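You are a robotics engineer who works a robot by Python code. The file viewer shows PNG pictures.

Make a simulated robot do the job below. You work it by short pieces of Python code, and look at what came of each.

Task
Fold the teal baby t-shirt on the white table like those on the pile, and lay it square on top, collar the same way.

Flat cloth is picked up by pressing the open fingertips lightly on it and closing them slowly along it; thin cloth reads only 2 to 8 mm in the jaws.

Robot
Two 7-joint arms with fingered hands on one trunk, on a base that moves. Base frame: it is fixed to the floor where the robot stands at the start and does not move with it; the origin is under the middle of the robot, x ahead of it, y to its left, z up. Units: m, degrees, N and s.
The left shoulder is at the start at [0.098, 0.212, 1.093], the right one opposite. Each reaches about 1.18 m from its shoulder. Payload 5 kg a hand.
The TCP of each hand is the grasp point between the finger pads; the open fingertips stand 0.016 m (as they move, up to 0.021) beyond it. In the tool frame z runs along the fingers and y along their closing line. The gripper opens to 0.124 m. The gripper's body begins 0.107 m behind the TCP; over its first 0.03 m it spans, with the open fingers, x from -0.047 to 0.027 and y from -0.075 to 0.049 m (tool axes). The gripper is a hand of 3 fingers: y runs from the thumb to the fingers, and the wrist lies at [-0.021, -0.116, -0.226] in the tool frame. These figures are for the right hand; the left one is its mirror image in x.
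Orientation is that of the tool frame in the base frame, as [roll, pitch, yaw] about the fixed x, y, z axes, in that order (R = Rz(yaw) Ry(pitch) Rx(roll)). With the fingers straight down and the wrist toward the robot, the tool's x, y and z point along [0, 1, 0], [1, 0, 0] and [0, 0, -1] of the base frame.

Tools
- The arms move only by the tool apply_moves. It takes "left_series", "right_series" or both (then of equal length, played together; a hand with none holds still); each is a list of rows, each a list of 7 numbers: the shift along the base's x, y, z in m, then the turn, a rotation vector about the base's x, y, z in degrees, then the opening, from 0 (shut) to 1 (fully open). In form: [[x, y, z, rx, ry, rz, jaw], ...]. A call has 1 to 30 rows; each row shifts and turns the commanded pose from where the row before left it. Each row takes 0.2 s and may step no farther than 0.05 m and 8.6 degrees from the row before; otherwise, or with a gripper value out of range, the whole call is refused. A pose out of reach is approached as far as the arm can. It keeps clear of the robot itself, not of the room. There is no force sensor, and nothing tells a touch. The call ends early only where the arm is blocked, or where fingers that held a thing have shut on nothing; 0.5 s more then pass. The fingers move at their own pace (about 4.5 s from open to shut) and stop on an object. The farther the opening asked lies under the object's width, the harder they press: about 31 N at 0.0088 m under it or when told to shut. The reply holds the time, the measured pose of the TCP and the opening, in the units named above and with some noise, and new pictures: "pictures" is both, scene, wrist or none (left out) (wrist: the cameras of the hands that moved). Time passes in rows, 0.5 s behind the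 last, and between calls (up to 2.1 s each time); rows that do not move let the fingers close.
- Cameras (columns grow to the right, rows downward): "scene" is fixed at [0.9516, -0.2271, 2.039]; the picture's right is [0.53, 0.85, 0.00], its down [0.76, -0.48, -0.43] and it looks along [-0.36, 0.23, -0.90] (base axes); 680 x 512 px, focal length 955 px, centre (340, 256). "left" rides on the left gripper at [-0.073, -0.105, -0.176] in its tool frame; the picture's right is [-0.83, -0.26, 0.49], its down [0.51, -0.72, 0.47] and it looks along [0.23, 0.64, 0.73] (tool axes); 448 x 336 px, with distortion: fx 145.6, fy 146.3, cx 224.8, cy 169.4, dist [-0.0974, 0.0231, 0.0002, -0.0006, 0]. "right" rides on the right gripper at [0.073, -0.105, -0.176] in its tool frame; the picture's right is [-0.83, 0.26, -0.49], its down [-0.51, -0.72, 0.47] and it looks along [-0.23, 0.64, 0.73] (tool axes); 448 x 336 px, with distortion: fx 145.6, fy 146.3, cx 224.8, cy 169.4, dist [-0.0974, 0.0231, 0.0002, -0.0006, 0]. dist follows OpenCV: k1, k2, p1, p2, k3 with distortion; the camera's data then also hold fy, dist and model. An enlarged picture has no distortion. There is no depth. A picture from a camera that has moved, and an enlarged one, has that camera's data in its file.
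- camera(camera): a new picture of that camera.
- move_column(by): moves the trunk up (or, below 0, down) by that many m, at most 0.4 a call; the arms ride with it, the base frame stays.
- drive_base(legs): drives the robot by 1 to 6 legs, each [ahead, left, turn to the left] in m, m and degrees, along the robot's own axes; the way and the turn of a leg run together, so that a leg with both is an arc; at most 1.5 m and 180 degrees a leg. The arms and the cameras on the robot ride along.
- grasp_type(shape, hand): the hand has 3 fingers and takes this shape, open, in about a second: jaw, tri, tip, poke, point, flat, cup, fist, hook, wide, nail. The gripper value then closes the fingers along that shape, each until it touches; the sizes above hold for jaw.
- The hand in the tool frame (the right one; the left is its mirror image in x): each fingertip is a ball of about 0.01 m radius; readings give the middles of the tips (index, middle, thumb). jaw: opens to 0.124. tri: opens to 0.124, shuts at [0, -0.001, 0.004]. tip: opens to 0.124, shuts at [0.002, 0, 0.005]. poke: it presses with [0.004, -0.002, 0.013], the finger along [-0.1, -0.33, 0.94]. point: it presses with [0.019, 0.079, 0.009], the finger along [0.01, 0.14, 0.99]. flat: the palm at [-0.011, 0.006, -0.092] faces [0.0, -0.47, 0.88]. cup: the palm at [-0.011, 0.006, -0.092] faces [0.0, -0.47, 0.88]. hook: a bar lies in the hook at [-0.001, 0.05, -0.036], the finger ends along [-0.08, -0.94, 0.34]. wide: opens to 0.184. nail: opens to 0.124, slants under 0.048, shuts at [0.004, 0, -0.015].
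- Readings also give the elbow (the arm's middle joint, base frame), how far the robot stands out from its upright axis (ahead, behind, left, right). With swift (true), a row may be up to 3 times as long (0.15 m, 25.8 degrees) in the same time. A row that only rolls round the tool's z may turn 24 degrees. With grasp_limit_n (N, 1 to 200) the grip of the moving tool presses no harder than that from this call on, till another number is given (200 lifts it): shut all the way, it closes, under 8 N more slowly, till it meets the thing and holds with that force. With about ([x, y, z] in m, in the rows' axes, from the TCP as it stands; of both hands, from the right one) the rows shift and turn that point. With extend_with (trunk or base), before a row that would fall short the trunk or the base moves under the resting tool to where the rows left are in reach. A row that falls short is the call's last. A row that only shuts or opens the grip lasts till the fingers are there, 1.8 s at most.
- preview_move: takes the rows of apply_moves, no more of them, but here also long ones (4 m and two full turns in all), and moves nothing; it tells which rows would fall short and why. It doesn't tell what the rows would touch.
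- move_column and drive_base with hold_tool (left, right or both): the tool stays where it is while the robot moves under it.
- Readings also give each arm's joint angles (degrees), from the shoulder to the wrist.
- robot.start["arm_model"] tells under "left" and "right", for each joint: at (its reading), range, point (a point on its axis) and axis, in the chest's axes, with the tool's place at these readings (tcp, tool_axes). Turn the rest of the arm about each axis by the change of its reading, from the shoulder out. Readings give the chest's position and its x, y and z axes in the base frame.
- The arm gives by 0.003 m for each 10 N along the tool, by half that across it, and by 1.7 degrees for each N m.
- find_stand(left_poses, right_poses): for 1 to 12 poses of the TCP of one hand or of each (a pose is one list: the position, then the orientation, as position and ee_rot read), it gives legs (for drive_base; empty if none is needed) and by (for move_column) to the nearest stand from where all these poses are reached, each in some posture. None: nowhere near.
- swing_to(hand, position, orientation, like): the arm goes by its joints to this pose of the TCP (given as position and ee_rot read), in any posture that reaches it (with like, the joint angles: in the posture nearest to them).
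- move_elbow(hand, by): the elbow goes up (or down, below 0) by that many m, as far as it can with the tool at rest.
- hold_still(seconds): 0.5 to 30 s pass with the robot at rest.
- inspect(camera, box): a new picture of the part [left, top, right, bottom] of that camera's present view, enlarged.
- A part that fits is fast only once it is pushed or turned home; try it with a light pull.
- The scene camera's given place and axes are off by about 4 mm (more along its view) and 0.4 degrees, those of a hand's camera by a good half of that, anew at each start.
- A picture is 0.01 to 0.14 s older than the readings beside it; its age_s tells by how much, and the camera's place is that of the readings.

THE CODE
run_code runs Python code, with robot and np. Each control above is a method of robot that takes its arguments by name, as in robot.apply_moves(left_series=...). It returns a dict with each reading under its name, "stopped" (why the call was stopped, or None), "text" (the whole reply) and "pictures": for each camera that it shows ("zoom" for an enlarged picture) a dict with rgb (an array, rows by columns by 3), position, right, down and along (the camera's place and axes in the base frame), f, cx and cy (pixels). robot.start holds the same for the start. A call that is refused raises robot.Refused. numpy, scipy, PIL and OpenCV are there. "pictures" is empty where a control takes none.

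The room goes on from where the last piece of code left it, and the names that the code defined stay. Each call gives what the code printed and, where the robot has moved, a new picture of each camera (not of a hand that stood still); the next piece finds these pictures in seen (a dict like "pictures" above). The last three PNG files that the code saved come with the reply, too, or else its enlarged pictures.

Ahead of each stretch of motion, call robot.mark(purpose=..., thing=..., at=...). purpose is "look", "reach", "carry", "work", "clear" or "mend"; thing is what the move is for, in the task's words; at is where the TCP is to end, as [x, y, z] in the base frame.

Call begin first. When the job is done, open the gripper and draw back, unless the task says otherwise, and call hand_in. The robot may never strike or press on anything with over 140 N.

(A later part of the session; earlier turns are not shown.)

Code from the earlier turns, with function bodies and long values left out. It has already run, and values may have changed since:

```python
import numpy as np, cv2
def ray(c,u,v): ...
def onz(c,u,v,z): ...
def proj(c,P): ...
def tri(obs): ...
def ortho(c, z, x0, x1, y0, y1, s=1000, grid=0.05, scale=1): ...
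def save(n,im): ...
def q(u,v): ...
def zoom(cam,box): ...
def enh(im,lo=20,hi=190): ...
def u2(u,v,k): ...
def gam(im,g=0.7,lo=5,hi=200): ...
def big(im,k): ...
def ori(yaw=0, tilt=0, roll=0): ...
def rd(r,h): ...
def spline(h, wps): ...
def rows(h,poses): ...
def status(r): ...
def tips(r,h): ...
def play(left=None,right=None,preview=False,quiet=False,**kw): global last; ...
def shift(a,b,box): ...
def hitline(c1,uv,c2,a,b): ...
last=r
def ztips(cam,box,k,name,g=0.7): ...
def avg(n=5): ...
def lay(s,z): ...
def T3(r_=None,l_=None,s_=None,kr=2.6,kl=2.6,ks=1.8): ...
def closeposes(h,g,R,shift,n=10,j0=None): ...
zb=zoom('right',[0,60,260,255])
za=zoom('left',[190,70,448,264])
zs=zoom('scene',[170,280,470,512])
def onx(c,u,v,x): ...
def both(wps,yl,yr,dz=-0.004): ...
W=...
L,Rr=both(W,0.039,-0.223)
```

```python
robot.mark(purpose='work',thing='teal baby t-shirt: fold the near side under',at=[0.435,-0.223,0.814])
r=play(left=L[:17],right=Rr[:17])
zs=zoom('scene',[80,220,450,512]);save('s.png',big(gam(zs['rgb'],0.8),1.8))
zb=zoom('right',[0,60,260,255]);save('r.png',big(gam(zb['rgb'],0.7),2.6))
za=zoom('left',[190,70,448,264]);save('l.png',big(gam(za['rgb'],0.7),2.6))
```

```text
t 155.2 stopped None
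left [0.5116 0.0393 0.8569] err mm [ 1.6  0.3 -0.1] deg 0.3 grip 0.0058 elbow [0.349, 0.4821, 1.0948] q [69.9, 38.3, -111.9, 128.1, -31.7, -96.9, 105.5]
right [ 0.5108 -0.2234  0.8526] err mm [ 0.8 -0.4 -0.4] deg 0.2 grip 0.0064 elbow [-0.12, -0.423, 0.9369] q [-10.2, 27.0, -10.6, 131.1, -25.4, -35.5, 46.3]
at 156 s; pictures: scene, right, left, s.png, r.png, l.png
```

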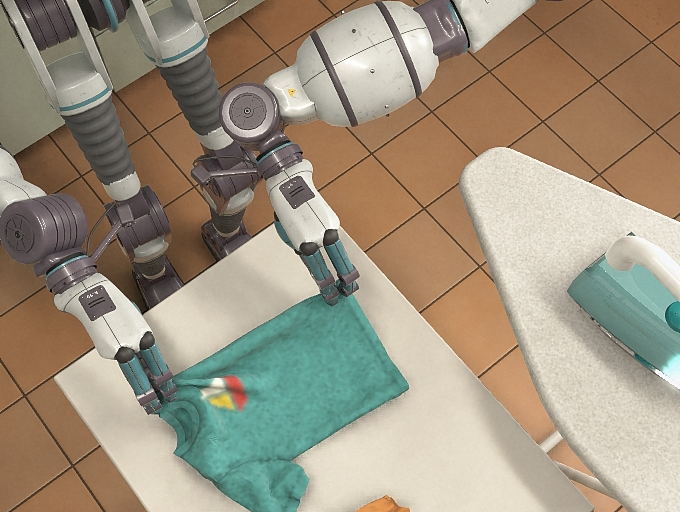

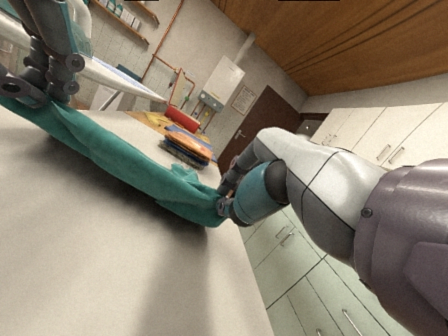

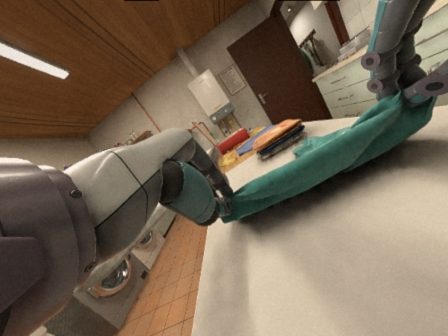

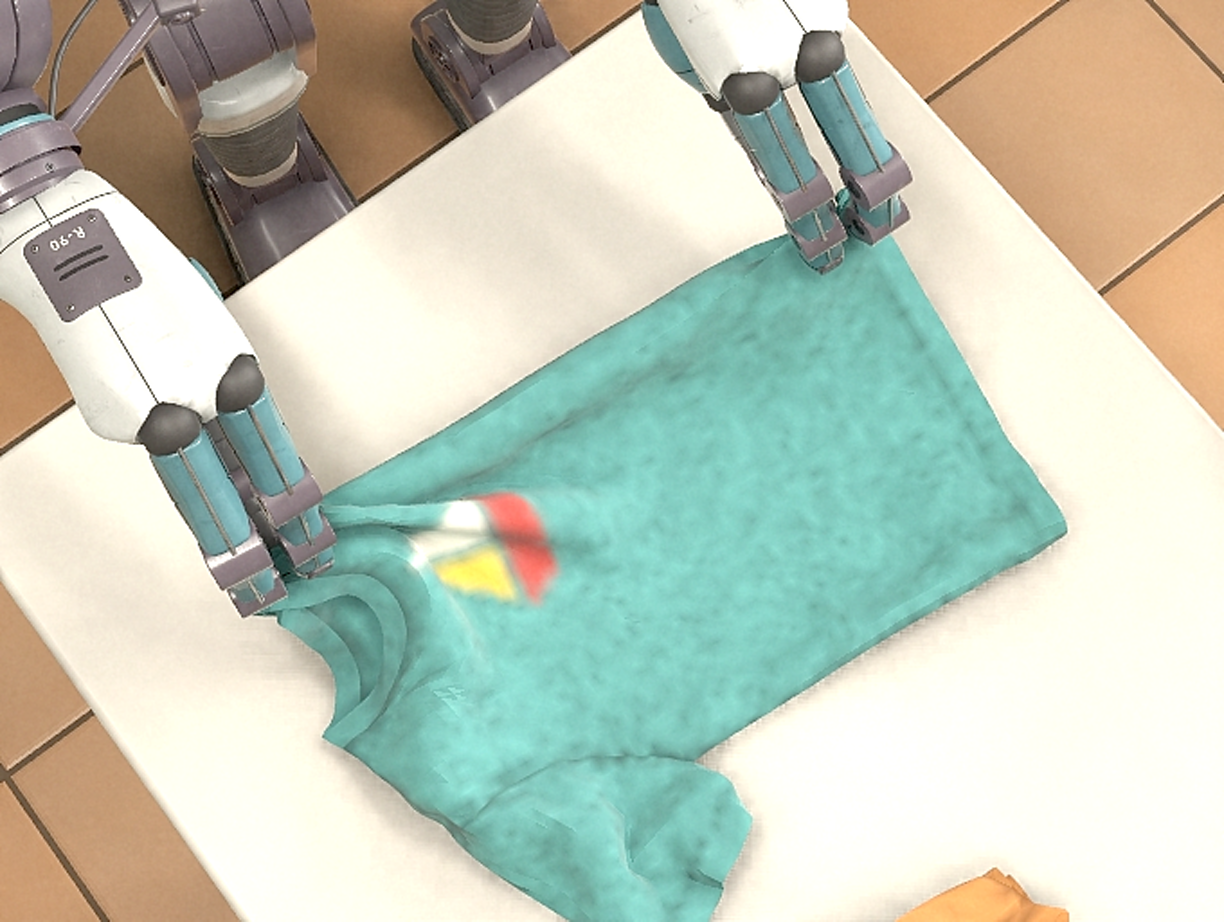

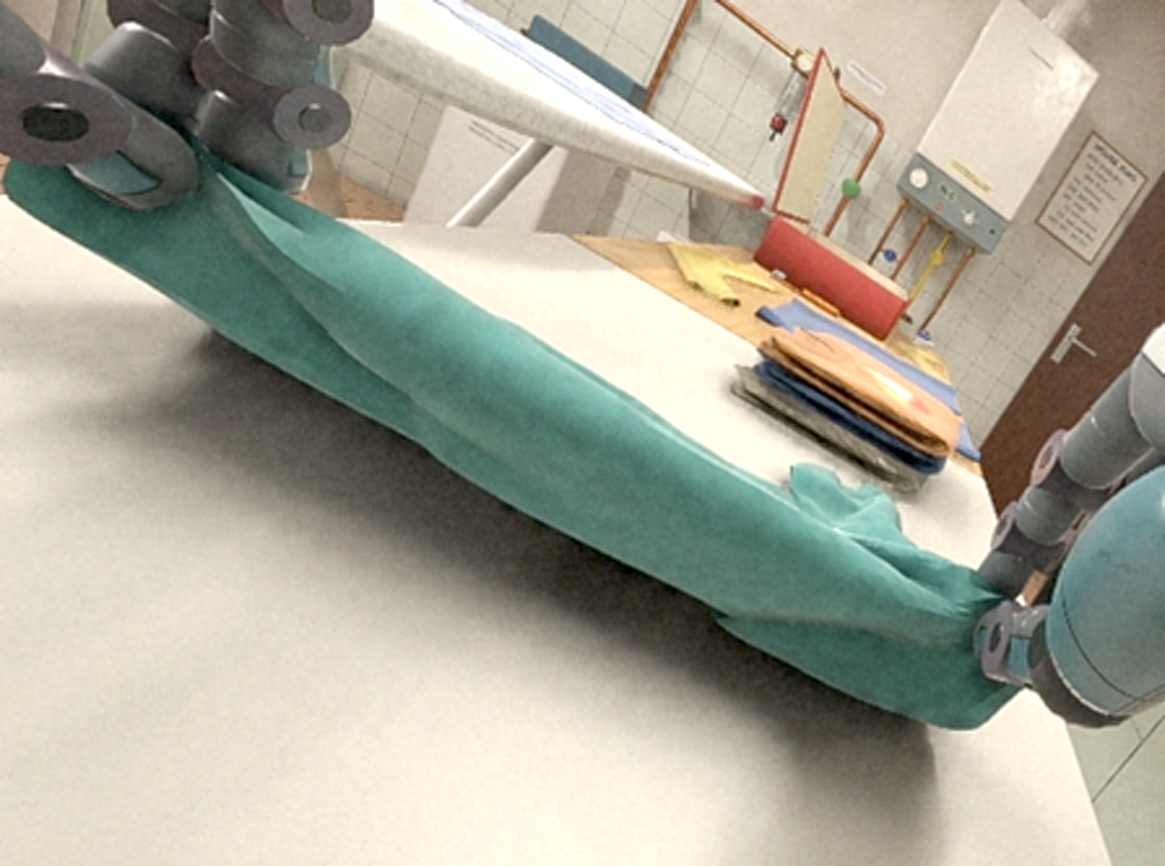

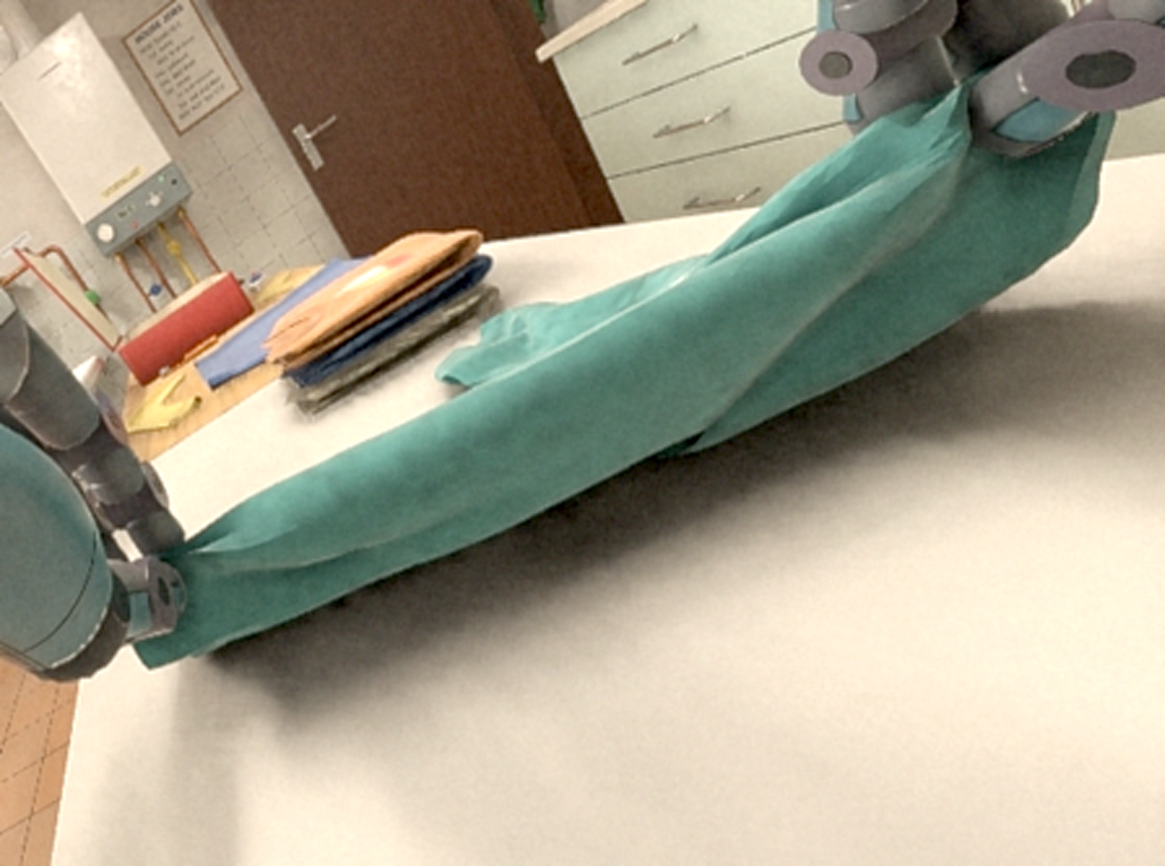

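```python
s=seen['scene']
for z in (0,0.05,0.1):
    print(z,onz(s,0,165,z).round(3),onz(s,263,0,z).round(3))
print(last['text'])
o=ortho(s,0.79,0.36,0.82,-0.36,0.16,2000);save('o.png',o)
print(robot.start['arm_model']['right']['range'],robot.start['arm_model']['left']['range'])
for nm,P in dict(nearhem=T3((5,185),(150,667)),armpit=T3((720,617),(690,450))).items(): print(nm,P)
```

```text
0 [-0.535 -0.284  0.   ] [-0.636  0.529  0.   ]
0.05 [-0.498 -0.283  0.05 ] [-0.597  0.511  0.05 ]
0.1 [-0.462 -0.281  0.1  ] [-0.558  0.492  0.1  ]
time_s: 155.2
left_position: [0.5116, 0.0393, 0.8569]
left_ee_rot: [144.0, 0.0, 89.7]
left_grip_width: 0.0058
left_shape: jaw
left_fingertips: [[-0.0077, 0.0109, 0.0049], [0.0159, 0.0106, 0.0044], [-0.0006, -0.0082, 0.0017]]
left_joint angles: [69.9, 38.3, -111.9, 128.1, -31.7, -96.9, 105.5]
left_elbow: [0.349, 0.4821, 1.0948]
right_position: [0.5108, -0.2234, 0.8526]
right_ee_rot: [144.1, 0.1, 90.1]
right_grip_width: 0.0064
right_shape: jaw
right_fingertips: [[0.0087, 0.0114, 0.0042], [-0.0165, 0.0098, 0.0041], [0.0009, -0.01, 0.0015]]
right_joint angles: [-10.2, 27.0, -10.6, 131.1, -25.4, -35.5, 46.3]
right_elbow: [-0.12, -0.423, 0.9369]
left joints allow a turn about the tool's z of: [320.0, -140.0]
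right joints allow a turn about the tool's z of: [30.0, -300.0]
trunk travel left (down, up): [-0.522, 0.041]
robot x, y, heading: [0.0001, 0.0016, 0.1]
stands out: [0.55, 0.26, 0.57, 0.51]
chest position: [0.0174, -0.0002, 1.3436]
chest axes: [[0.9621, 0.0001, -0.2726], [-0.0001, 1.0, 0.0001], [0.2726, 0.0, 0.9621]]
[[-66.0, 170.0], [-23.0, 147.0], [-147.0, 147.0], [2.0, 144.0], [-164.0, 164.0], [-115.0, 115.0], [-172.0, 172.0]] [[-66.0, 170.0], [-23.0, 147.0], [-147.0, 147.0], [2.0, 144.0], [-164.0, 164.0], [-115.0, 115.0], [-172.0, 172.0]]
nearhem (array([0.5023, 0.0573, 0.8254]), [0.0011, 0.0011])
armpit (array([ 0.5264, -0.1365,  0.789 ]), [0.0026, 0.0026])
at 156 s; pictures: o.png
```

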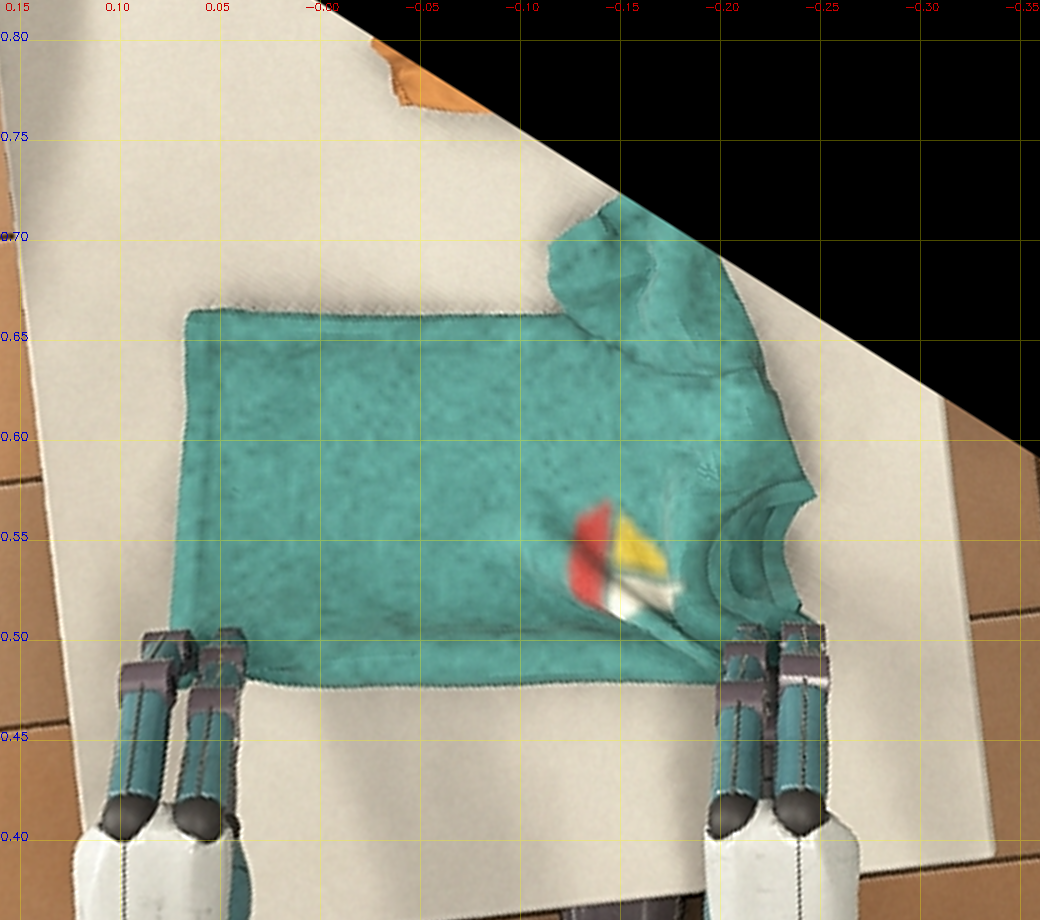

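```python
print('L knuckle',T3((55,120),(160,592)),'R knuckle',T3((995,640),(1098,68)))
print('L thumb tip',T3((195,165),(183,598)))
print(tips(last,'left'),tips(last,'right'))
```

```text
L knuckle (array([0.4847, 0.0305, 0.8566]), [0.0021, 0.0021]) R knuckle (array([ 0.4807, -0.211 ,  0.8585]), [0.0046, 0.0046])
L thumb tip (array([0.5095, 0.033 , 0.8453]), [0.0042, 0.0042])
[[0.5233 0.0315 0.8593]
 [0.5228 0.0551 0.8596]
 [0.506  0.0387 0.8507]] [[ 0.5225 -0.2147  0.8559]
 [ 0.5212 -0.2399  0.8551]
 [ 0.5036 -0.2225  0.8455]]
at 156 s; pictures: none, as the robot has not moved
```

```python
W=[(3,0.478,0.046,36,0),(2,0.457,0.032,37,0),(3,0.432,0.028,38,0)]
L,Rr=both(W,0.039,-0.223,dz=-0.002)
r=play(left=L,right=Rr)
zs=zoom('scene',[60,200,430,490]);save('s.png',big(gam(zs['rgb'],0.8),1.8))
zb=zoom('right',[0,60,260,255]);save('r.png',big(gam(zb['rgb'],0.6),2.6))
za=zoom('left',[190,70,448,264]);save('l.png',big(gam(za['rgb'],0.6),2.6))
```

```text
t 157.8 stopped None
left [0.4333 0.0392 0.8093] err mm [ 1.3  0.2 -0.7] deg 0.3 grip 0.0028 elbow [0.2939, 0.4791, 1.034] q [58.1, 37.8, -112.8, 126.8, -45.2, -100.5, 104.8]
right [ 0.4326 -0.2233  0.8071] err mm [ 0.6 -0.3 -0.9] deg 0.3 grip 0.0064 elbow [-0.223, -0.3568, 0.962] q [-23.3, 18.1, -5.4, 129.9, -36.7, -20.5, 49.6]
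at 158 s; pictures: scene, right, left, s.png, r.png, l.png
```

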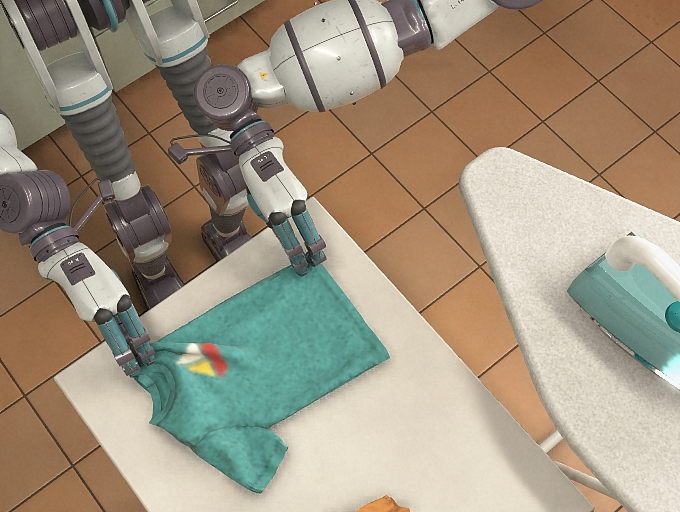

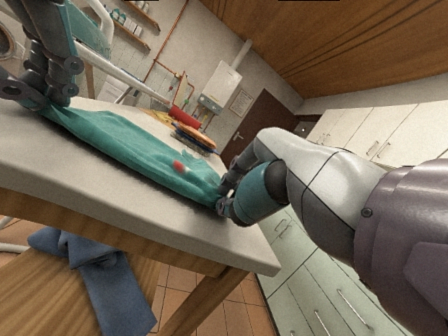

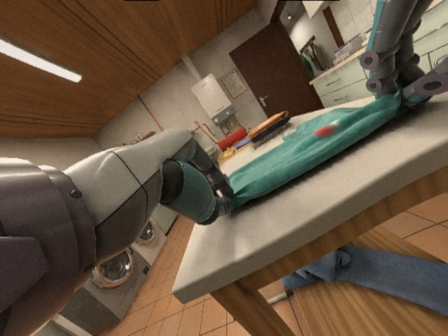

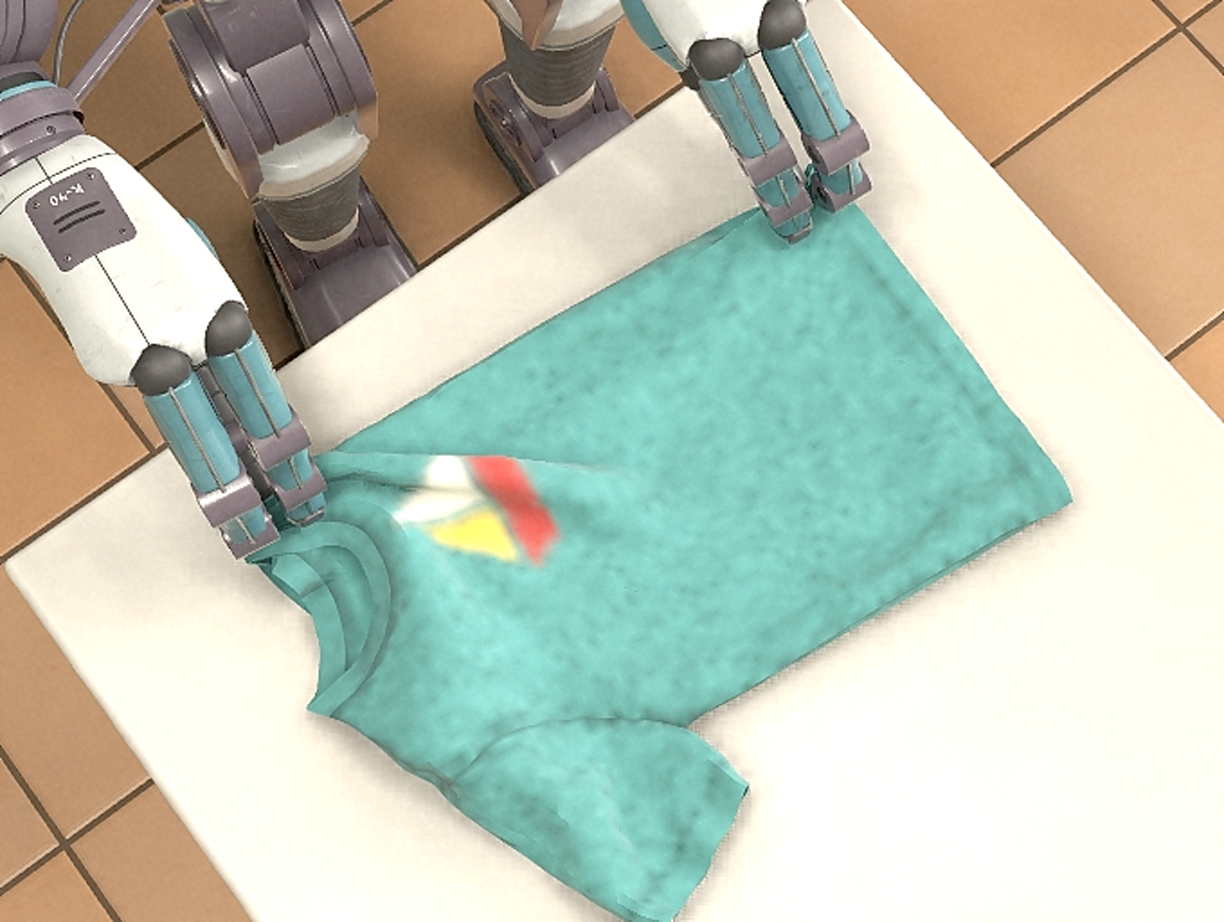

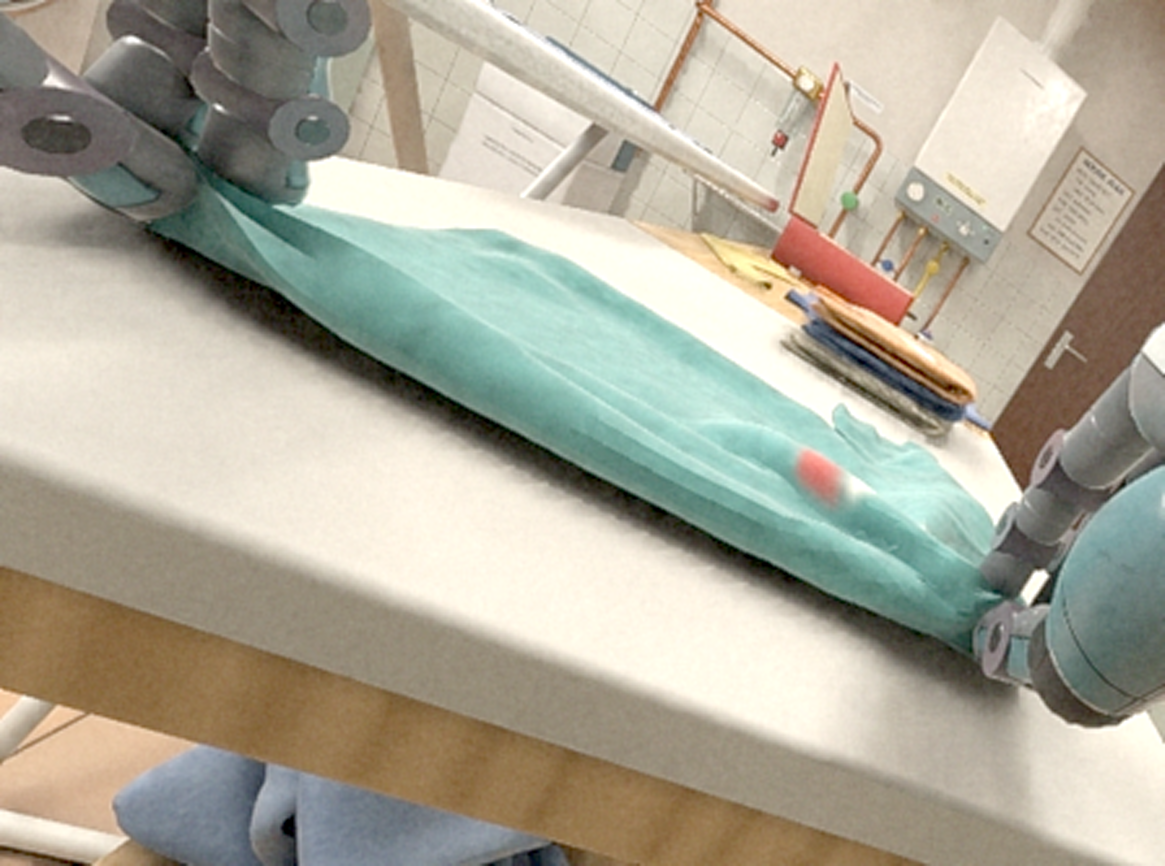

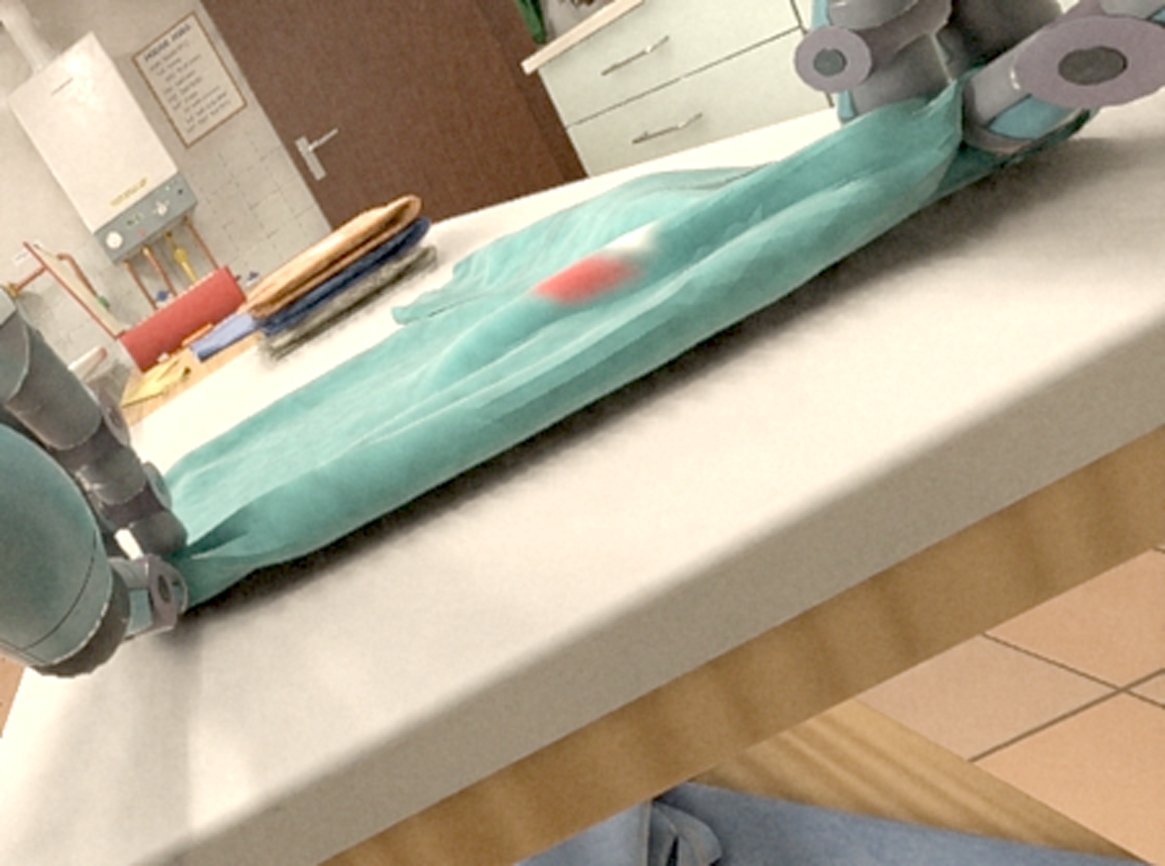

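```python
robot.mark(purpose='clear',thing='teal baby t-shirt: let go of the first fold',at=[0.405,-0.223,0.84])
W=[(5,0.429,0.035,38,0.2),(2,0.418,0.042,38,0.26),(2,0.405,0.062,35,0.32)]
L,Rr=both(W,0.039,-0.223,dz=-0.002)
r=play(left=L,right=Rr,quiet=True)
robot.mark(purpose='reach',thing='teal baby t-shirt: far fold line',at=[0.53,-0.223,0.885])
W=[(3,0.43,0.10,23,0.34),(5,0.53,0.105,4,0.34)]
L,Rr=both(W,0.039,-0.223,dz=-0.002)
r=play(left=L,right=Rr)
zs=zoom('scene',[60,200,430,490]);save('s.png',big(gam(zs['rgb'],0.9),1.8))
zb=zoom('right',[0,90,290,308]);save('r.png',big(gam(zb['rgb'],0.8),2.6))
za=zoom('left',[170,100,448,308]);save('l.png',big(gam(za['rgb'],0.8),2.6))
```

```text
t 162.4 stopped None
left [0.5312 0.0391 0.8868] err mm [ 1.2  0.1 -0.2] deg 0.2 grip 0.0412 elbow [0.34, 0.4998, 1.104] q [67.5, 41.2, -84.3, 129.5, 14.3, -89.2, 85.3]
right [ 0.5301 -0.2233  0.8841] err mm [ 0.1 -0.3 -0.9] deg 0.0 grip 0.0422 elbow [0.0622, -0.4871, 0.9471] q [14.4, 36.3, -16.6, 132.9, 13.3, -80.8, 35.4]
at 162 s; pictures: scene, right, left, s.png, r.png, l.png
```

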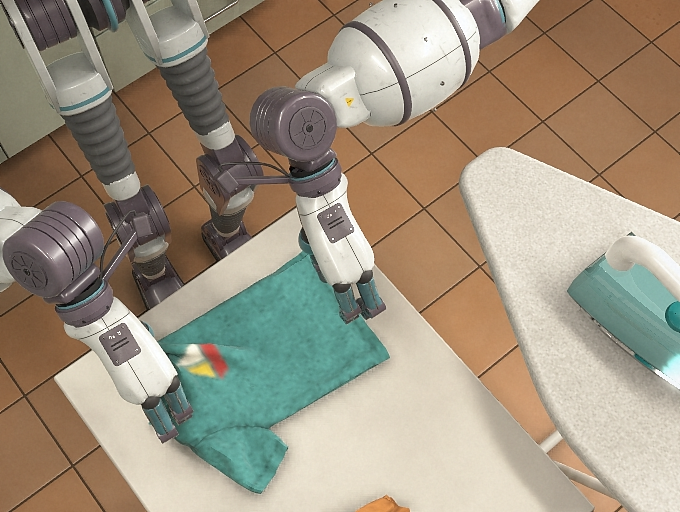

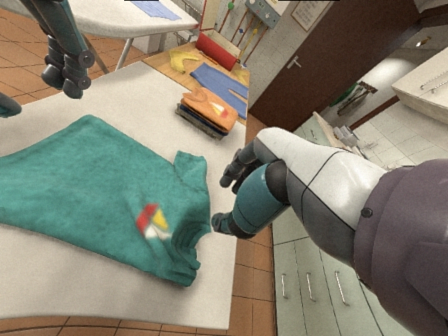

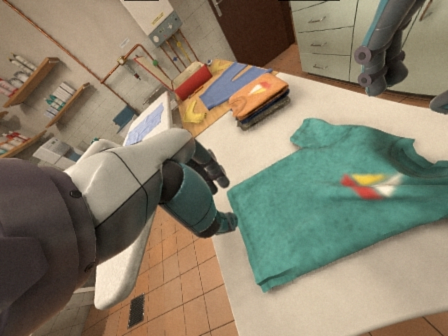

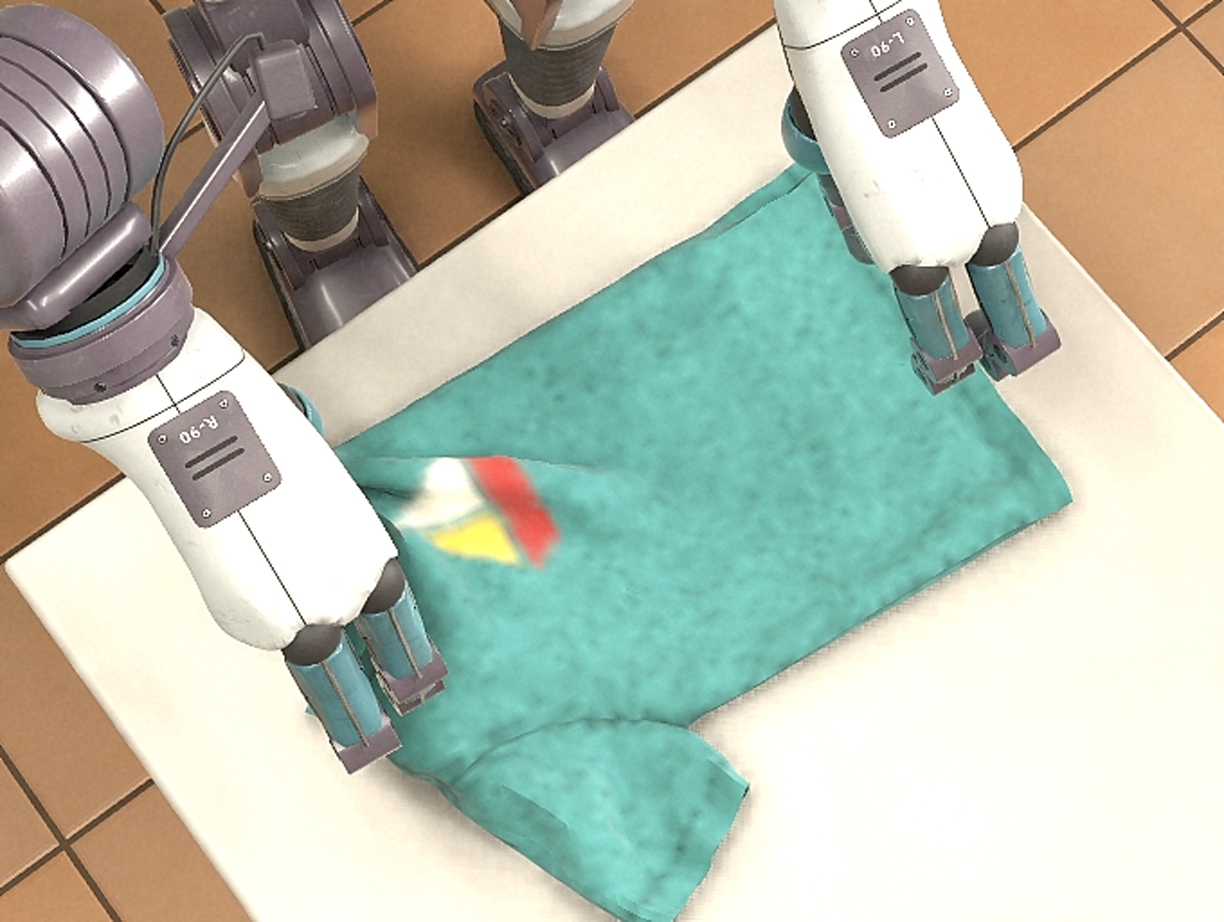

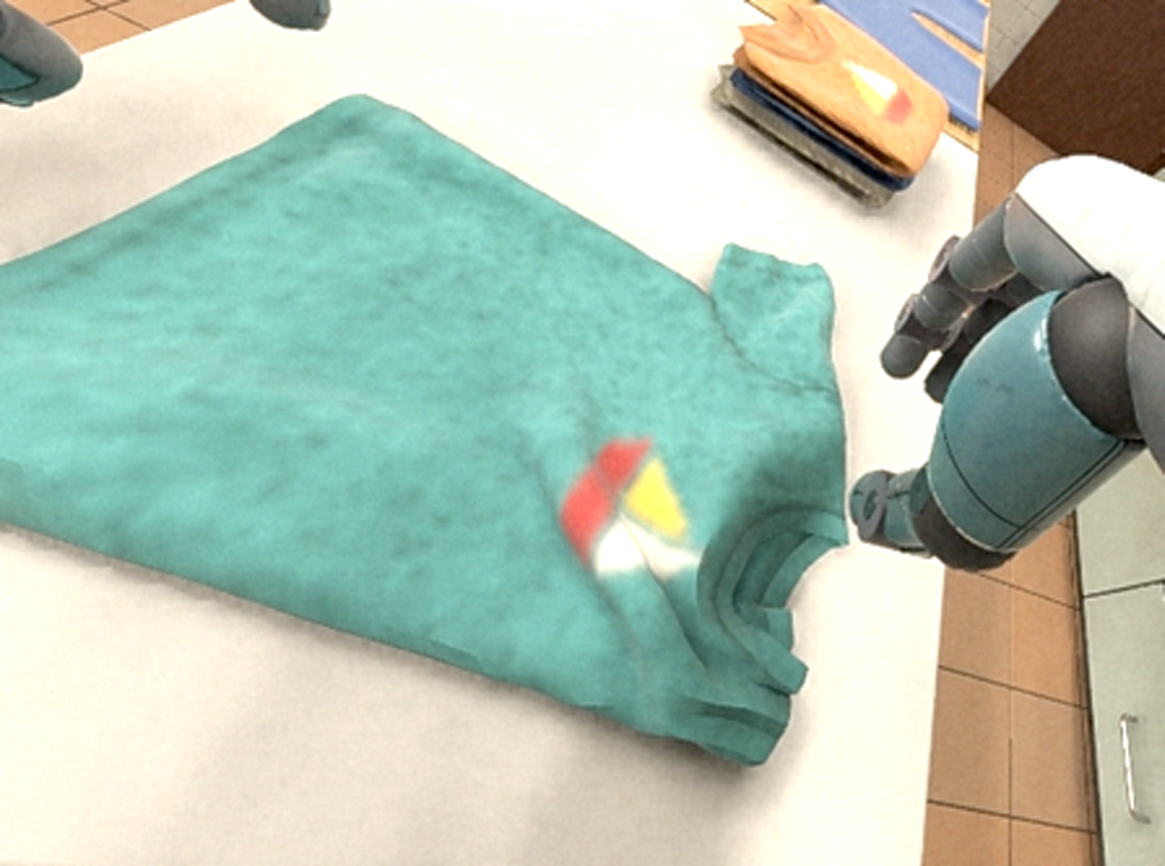

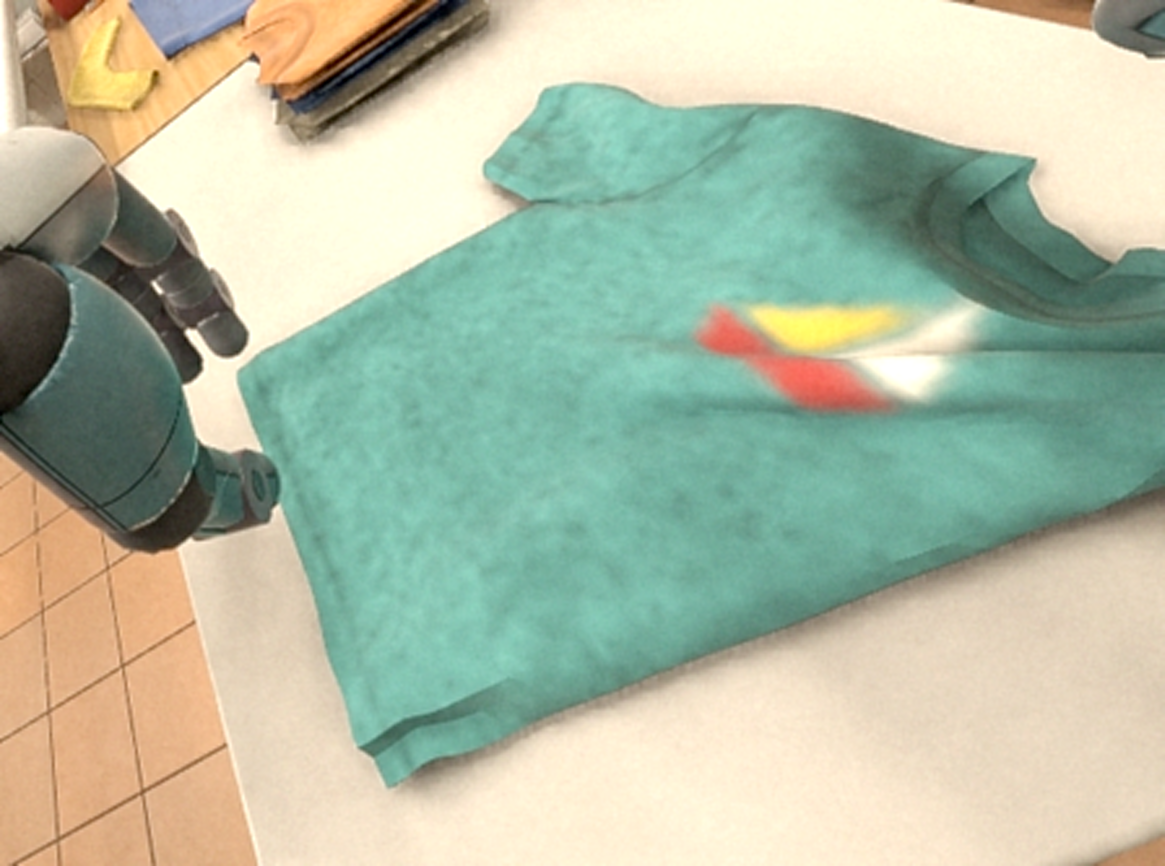

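```python
A=(0.38,0.74,-0.30,0.12)
save('o_s.png',ortho(zs,0.79,*A,2500,grid=0.02))
save('o_r.png',ortho(zb,0.79,*A,2500,grid=0.02))
save('o_l.png',ortho(za,0.79,*A,2500,grid=0.02))
print('far collar tip',T3((848,543),(1035,158),(308,711)))
print('far hem corner',T3((362,95),(240,372),(1072,498)))
print('armpit',T3((710,293),(527,205),(688,723)))
print('sh seam',T3((838,390),(762,108),(440,788)))
print('cuff low',T3((728,245),(485,168),(747,788)))
print('cuff top',T3((822,266),(548,88),None))
print('hull far',T3((651,441),(718,305),(540,567)))
print('hull near',T3((588,565),(897,405),(470,458)))
print('mast top',T3((700,558),(975,305),(395,520)))
```

```text
far collar tip (array([ 0.5185, -0.2555,  0.7867]), [0.0032, 0.0027, 0.0007])
far hem corner (array([0.6127, 0.0679, 0.7885]), [0.0013, 0.0014, 0.0004])
armpit (array([ 0.6115, -0.1228,  0.7908]), [0.003, 0.0042, 0.0015])
sh seam (array([ 0.5853, -0.2186,  0.8027]), [0.004, 0.0034, 0.0068])
cuff low (array([ 0.648 , -0.1171,  0.7942]), [0.0022, 0.0022, 0.0])
cuff top (array([ 0.6779, -0.1746,  0.7927]), [0.0028, 0.0028])
hull far (array([ 0.5182, -0.1426,  0.7938]), [0.002, 0.0019, 0.0002])
hull near (array([ 0.4615, -0.1475,  0.8059]), [0.0022, 0.0021, 0.0031])
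mast top (array([ 0.4753, -0.1845,  0.8142]), [0.0011, 0.0018, 0.0017])
at 162 s; pictures: o_s.png, o_r.png, o_l.png
```

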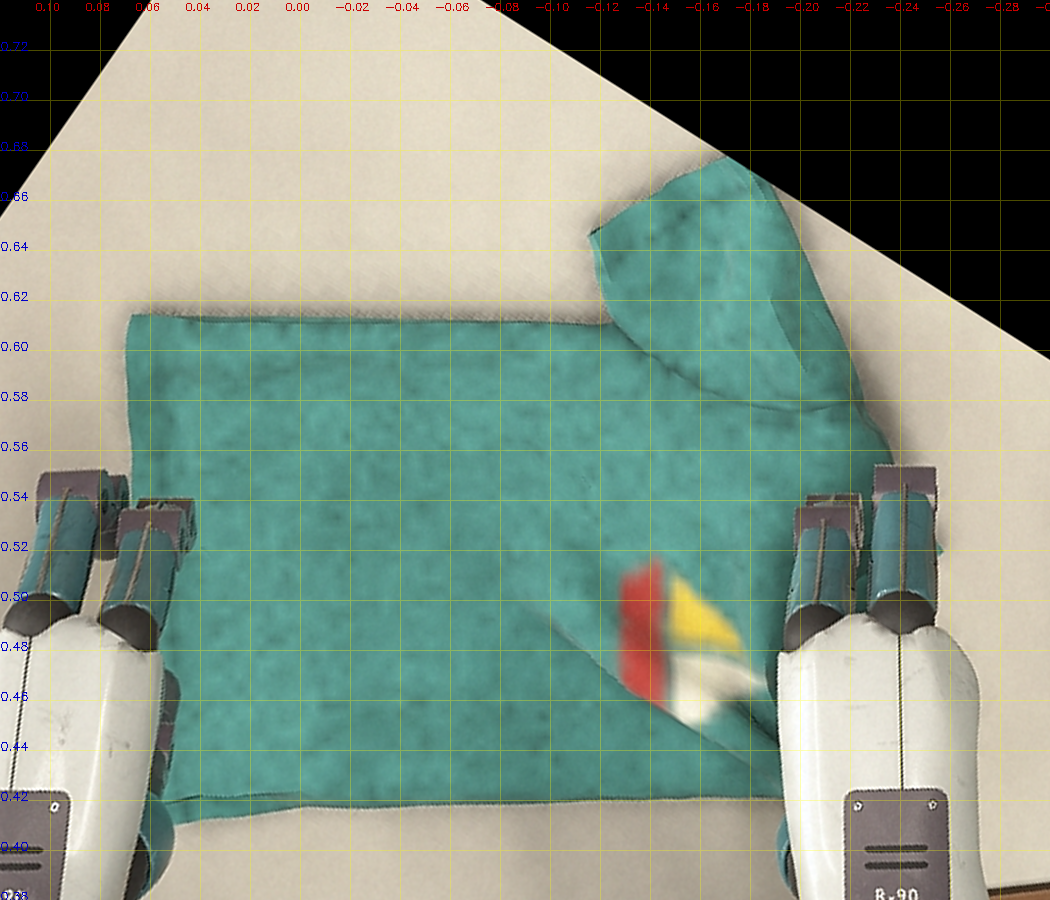

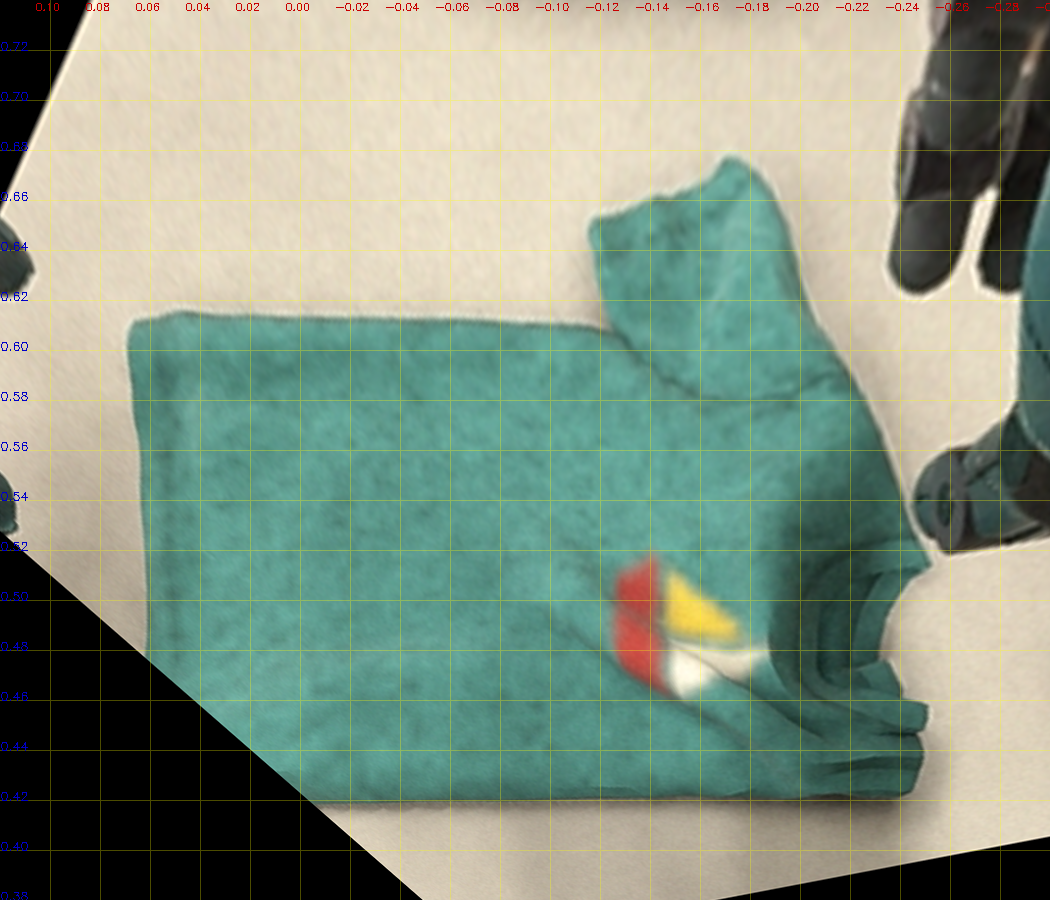

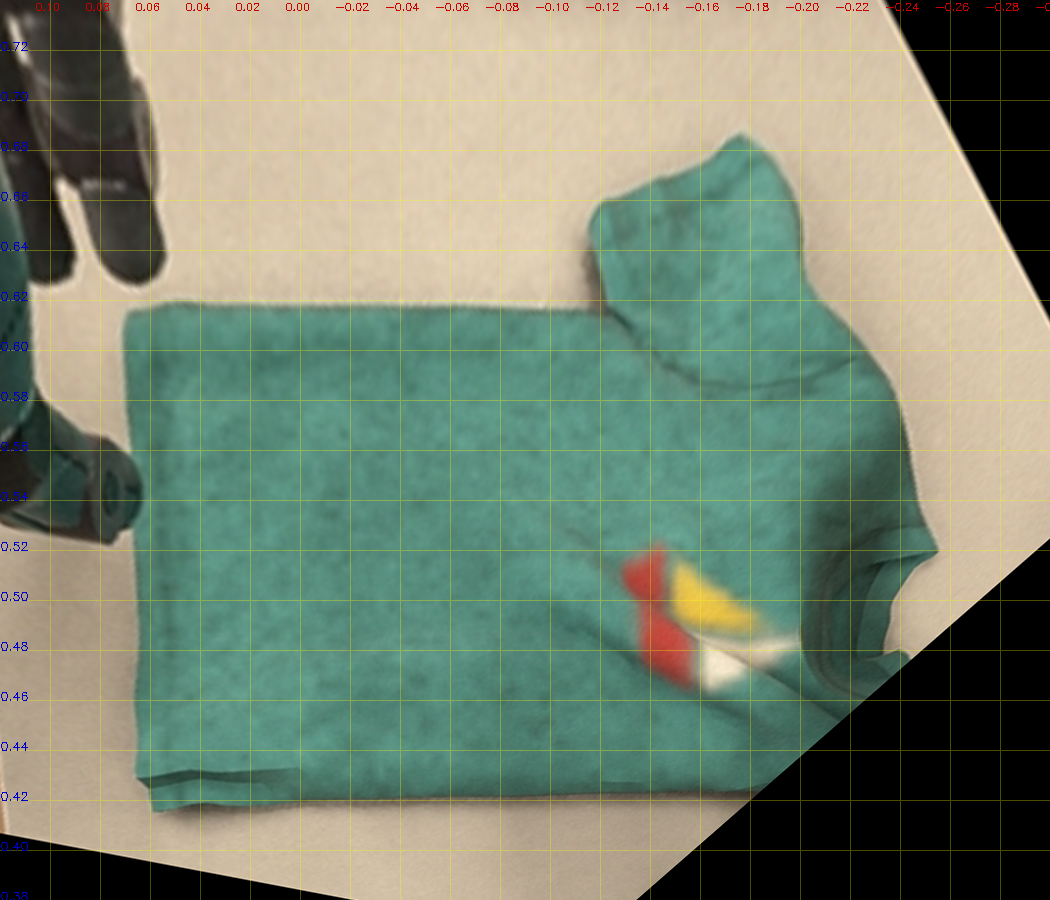

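```python
R=ori(0,2)
gl=np.array([0.566,0.041,0.798]);gr=np.array([0.560,-0.204,0.7945])
Ld=spline('left',[(4,gl+[-0.003,0,0.03],R,0.34),(3,gl+[0,0,0.005],R,0.34),(2,gl,R,0.34)])
Rd=spline('right',[(4,gr+[-0.003,0,0.03],R,0.34),(3,gr+[0,0,0.005],R,0.34),(2,gr,R,0.34)])
def mk(W,yl,yr,dxl=0.004,dxr=-0.001,dz=-0.003):
    return [(n,(x+dxl,yl,0.782+h),ori(0,t),j) for n,x,h,t,j in W],[(n,(x+dxr,yr,0.782+h+dz),ori(0,t),j) for n,x,h,t,j in W]
W2=[(3,0.525,0.06,-2,0),(4,0.475,0.105,-14,0),(4,0.425,0.122,-28,0),(3,0.44,0.104,-33,0),(3,0.475,0.08,-34,0),(3,0.505,0.055,-35,0),(2,0.527,0.035,-35,0),(3,0.553,0.028,-35,0)]
a,b=mk(W2,0.041,-0.204)
L=spline('left',[(5,gl,R,0.34)]+a);Rr=spline('right',[(5,gr,R,0.34)]+b)
r=play(left=L,right=Rr,preview=True)
```

```text
left rows 30 max step 0.027 3.9
right rows 30 max step 0.027 3.9
every row is in reach
left fingertips at the last pose, as now bent (base frame): [[0.58, 0.032, 0.788], [0.58, 0.057, 0.788], [0.53, 0.041, 0.825]]
right fingertips at the last pose, as now bent (base frame): [[0.575, -0.195, 0.784], [0.575, -0.22, 0.784], [0.525, -0.204, 0.822]]
at 162 s; pictures: scene
```

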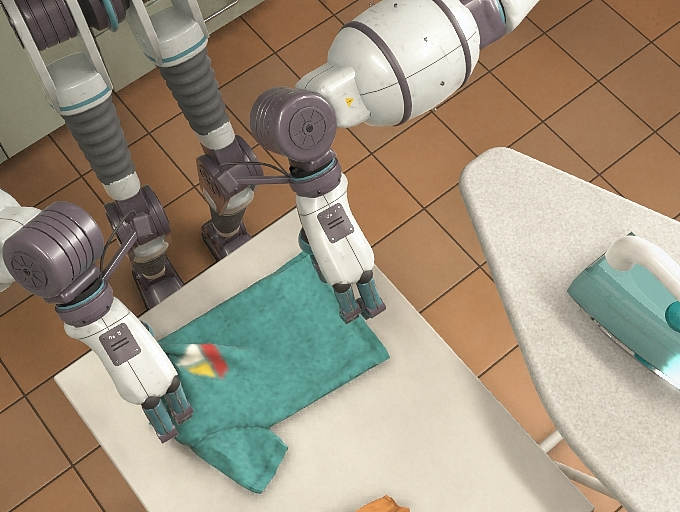

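```python
robot.mark(purpose='reach',thing='teal baby t-shirt: far fold line at hem and shoulder',at=gr.tolist())
r=play(left=Ld,right=Rd)
zb=ztips('right',[0,90,290,308],2.6,'r.png',0.8)
za=ztips('left',[170,60,448,268],2.6,'l.png',0.8)
print(tips(last,'left'),tips(last,'right'))
```

```text
t 164.5 stopped None
left [0.5671 0.0411 0.8002] err mm [1.1 0.1 2.2] deg 0.1 grip 0.0416 elbow [0.3319, 0.487, 1.079] q [64.2, 39.3, -85.6, 117.9, 12.2, -79.4, 84.1]
right [ 0.5598 -0.2044  0.796 ] err mm [-0.2 -0.4  1.5] deg 0.1 grip 0.0424 elbow [0.0688, -0.4529, 0.924] q [15.6, 31.8, -21.2, 121.5, 9.2, -73.5, 34.2]
[[0.5973 0.0323 0.7962]
 [0.5973 0.0576 0.7962]
 [0.5357 0.0411 0.7962]] [[ 0.5906 -0.1958  0.7923]
 [ 0.5908 -0.2203  0.7926]
 [ 0.5292 -0.2039  0.7914]]
at 164 s; pictures: scene, right, left, r.png, l.png
```

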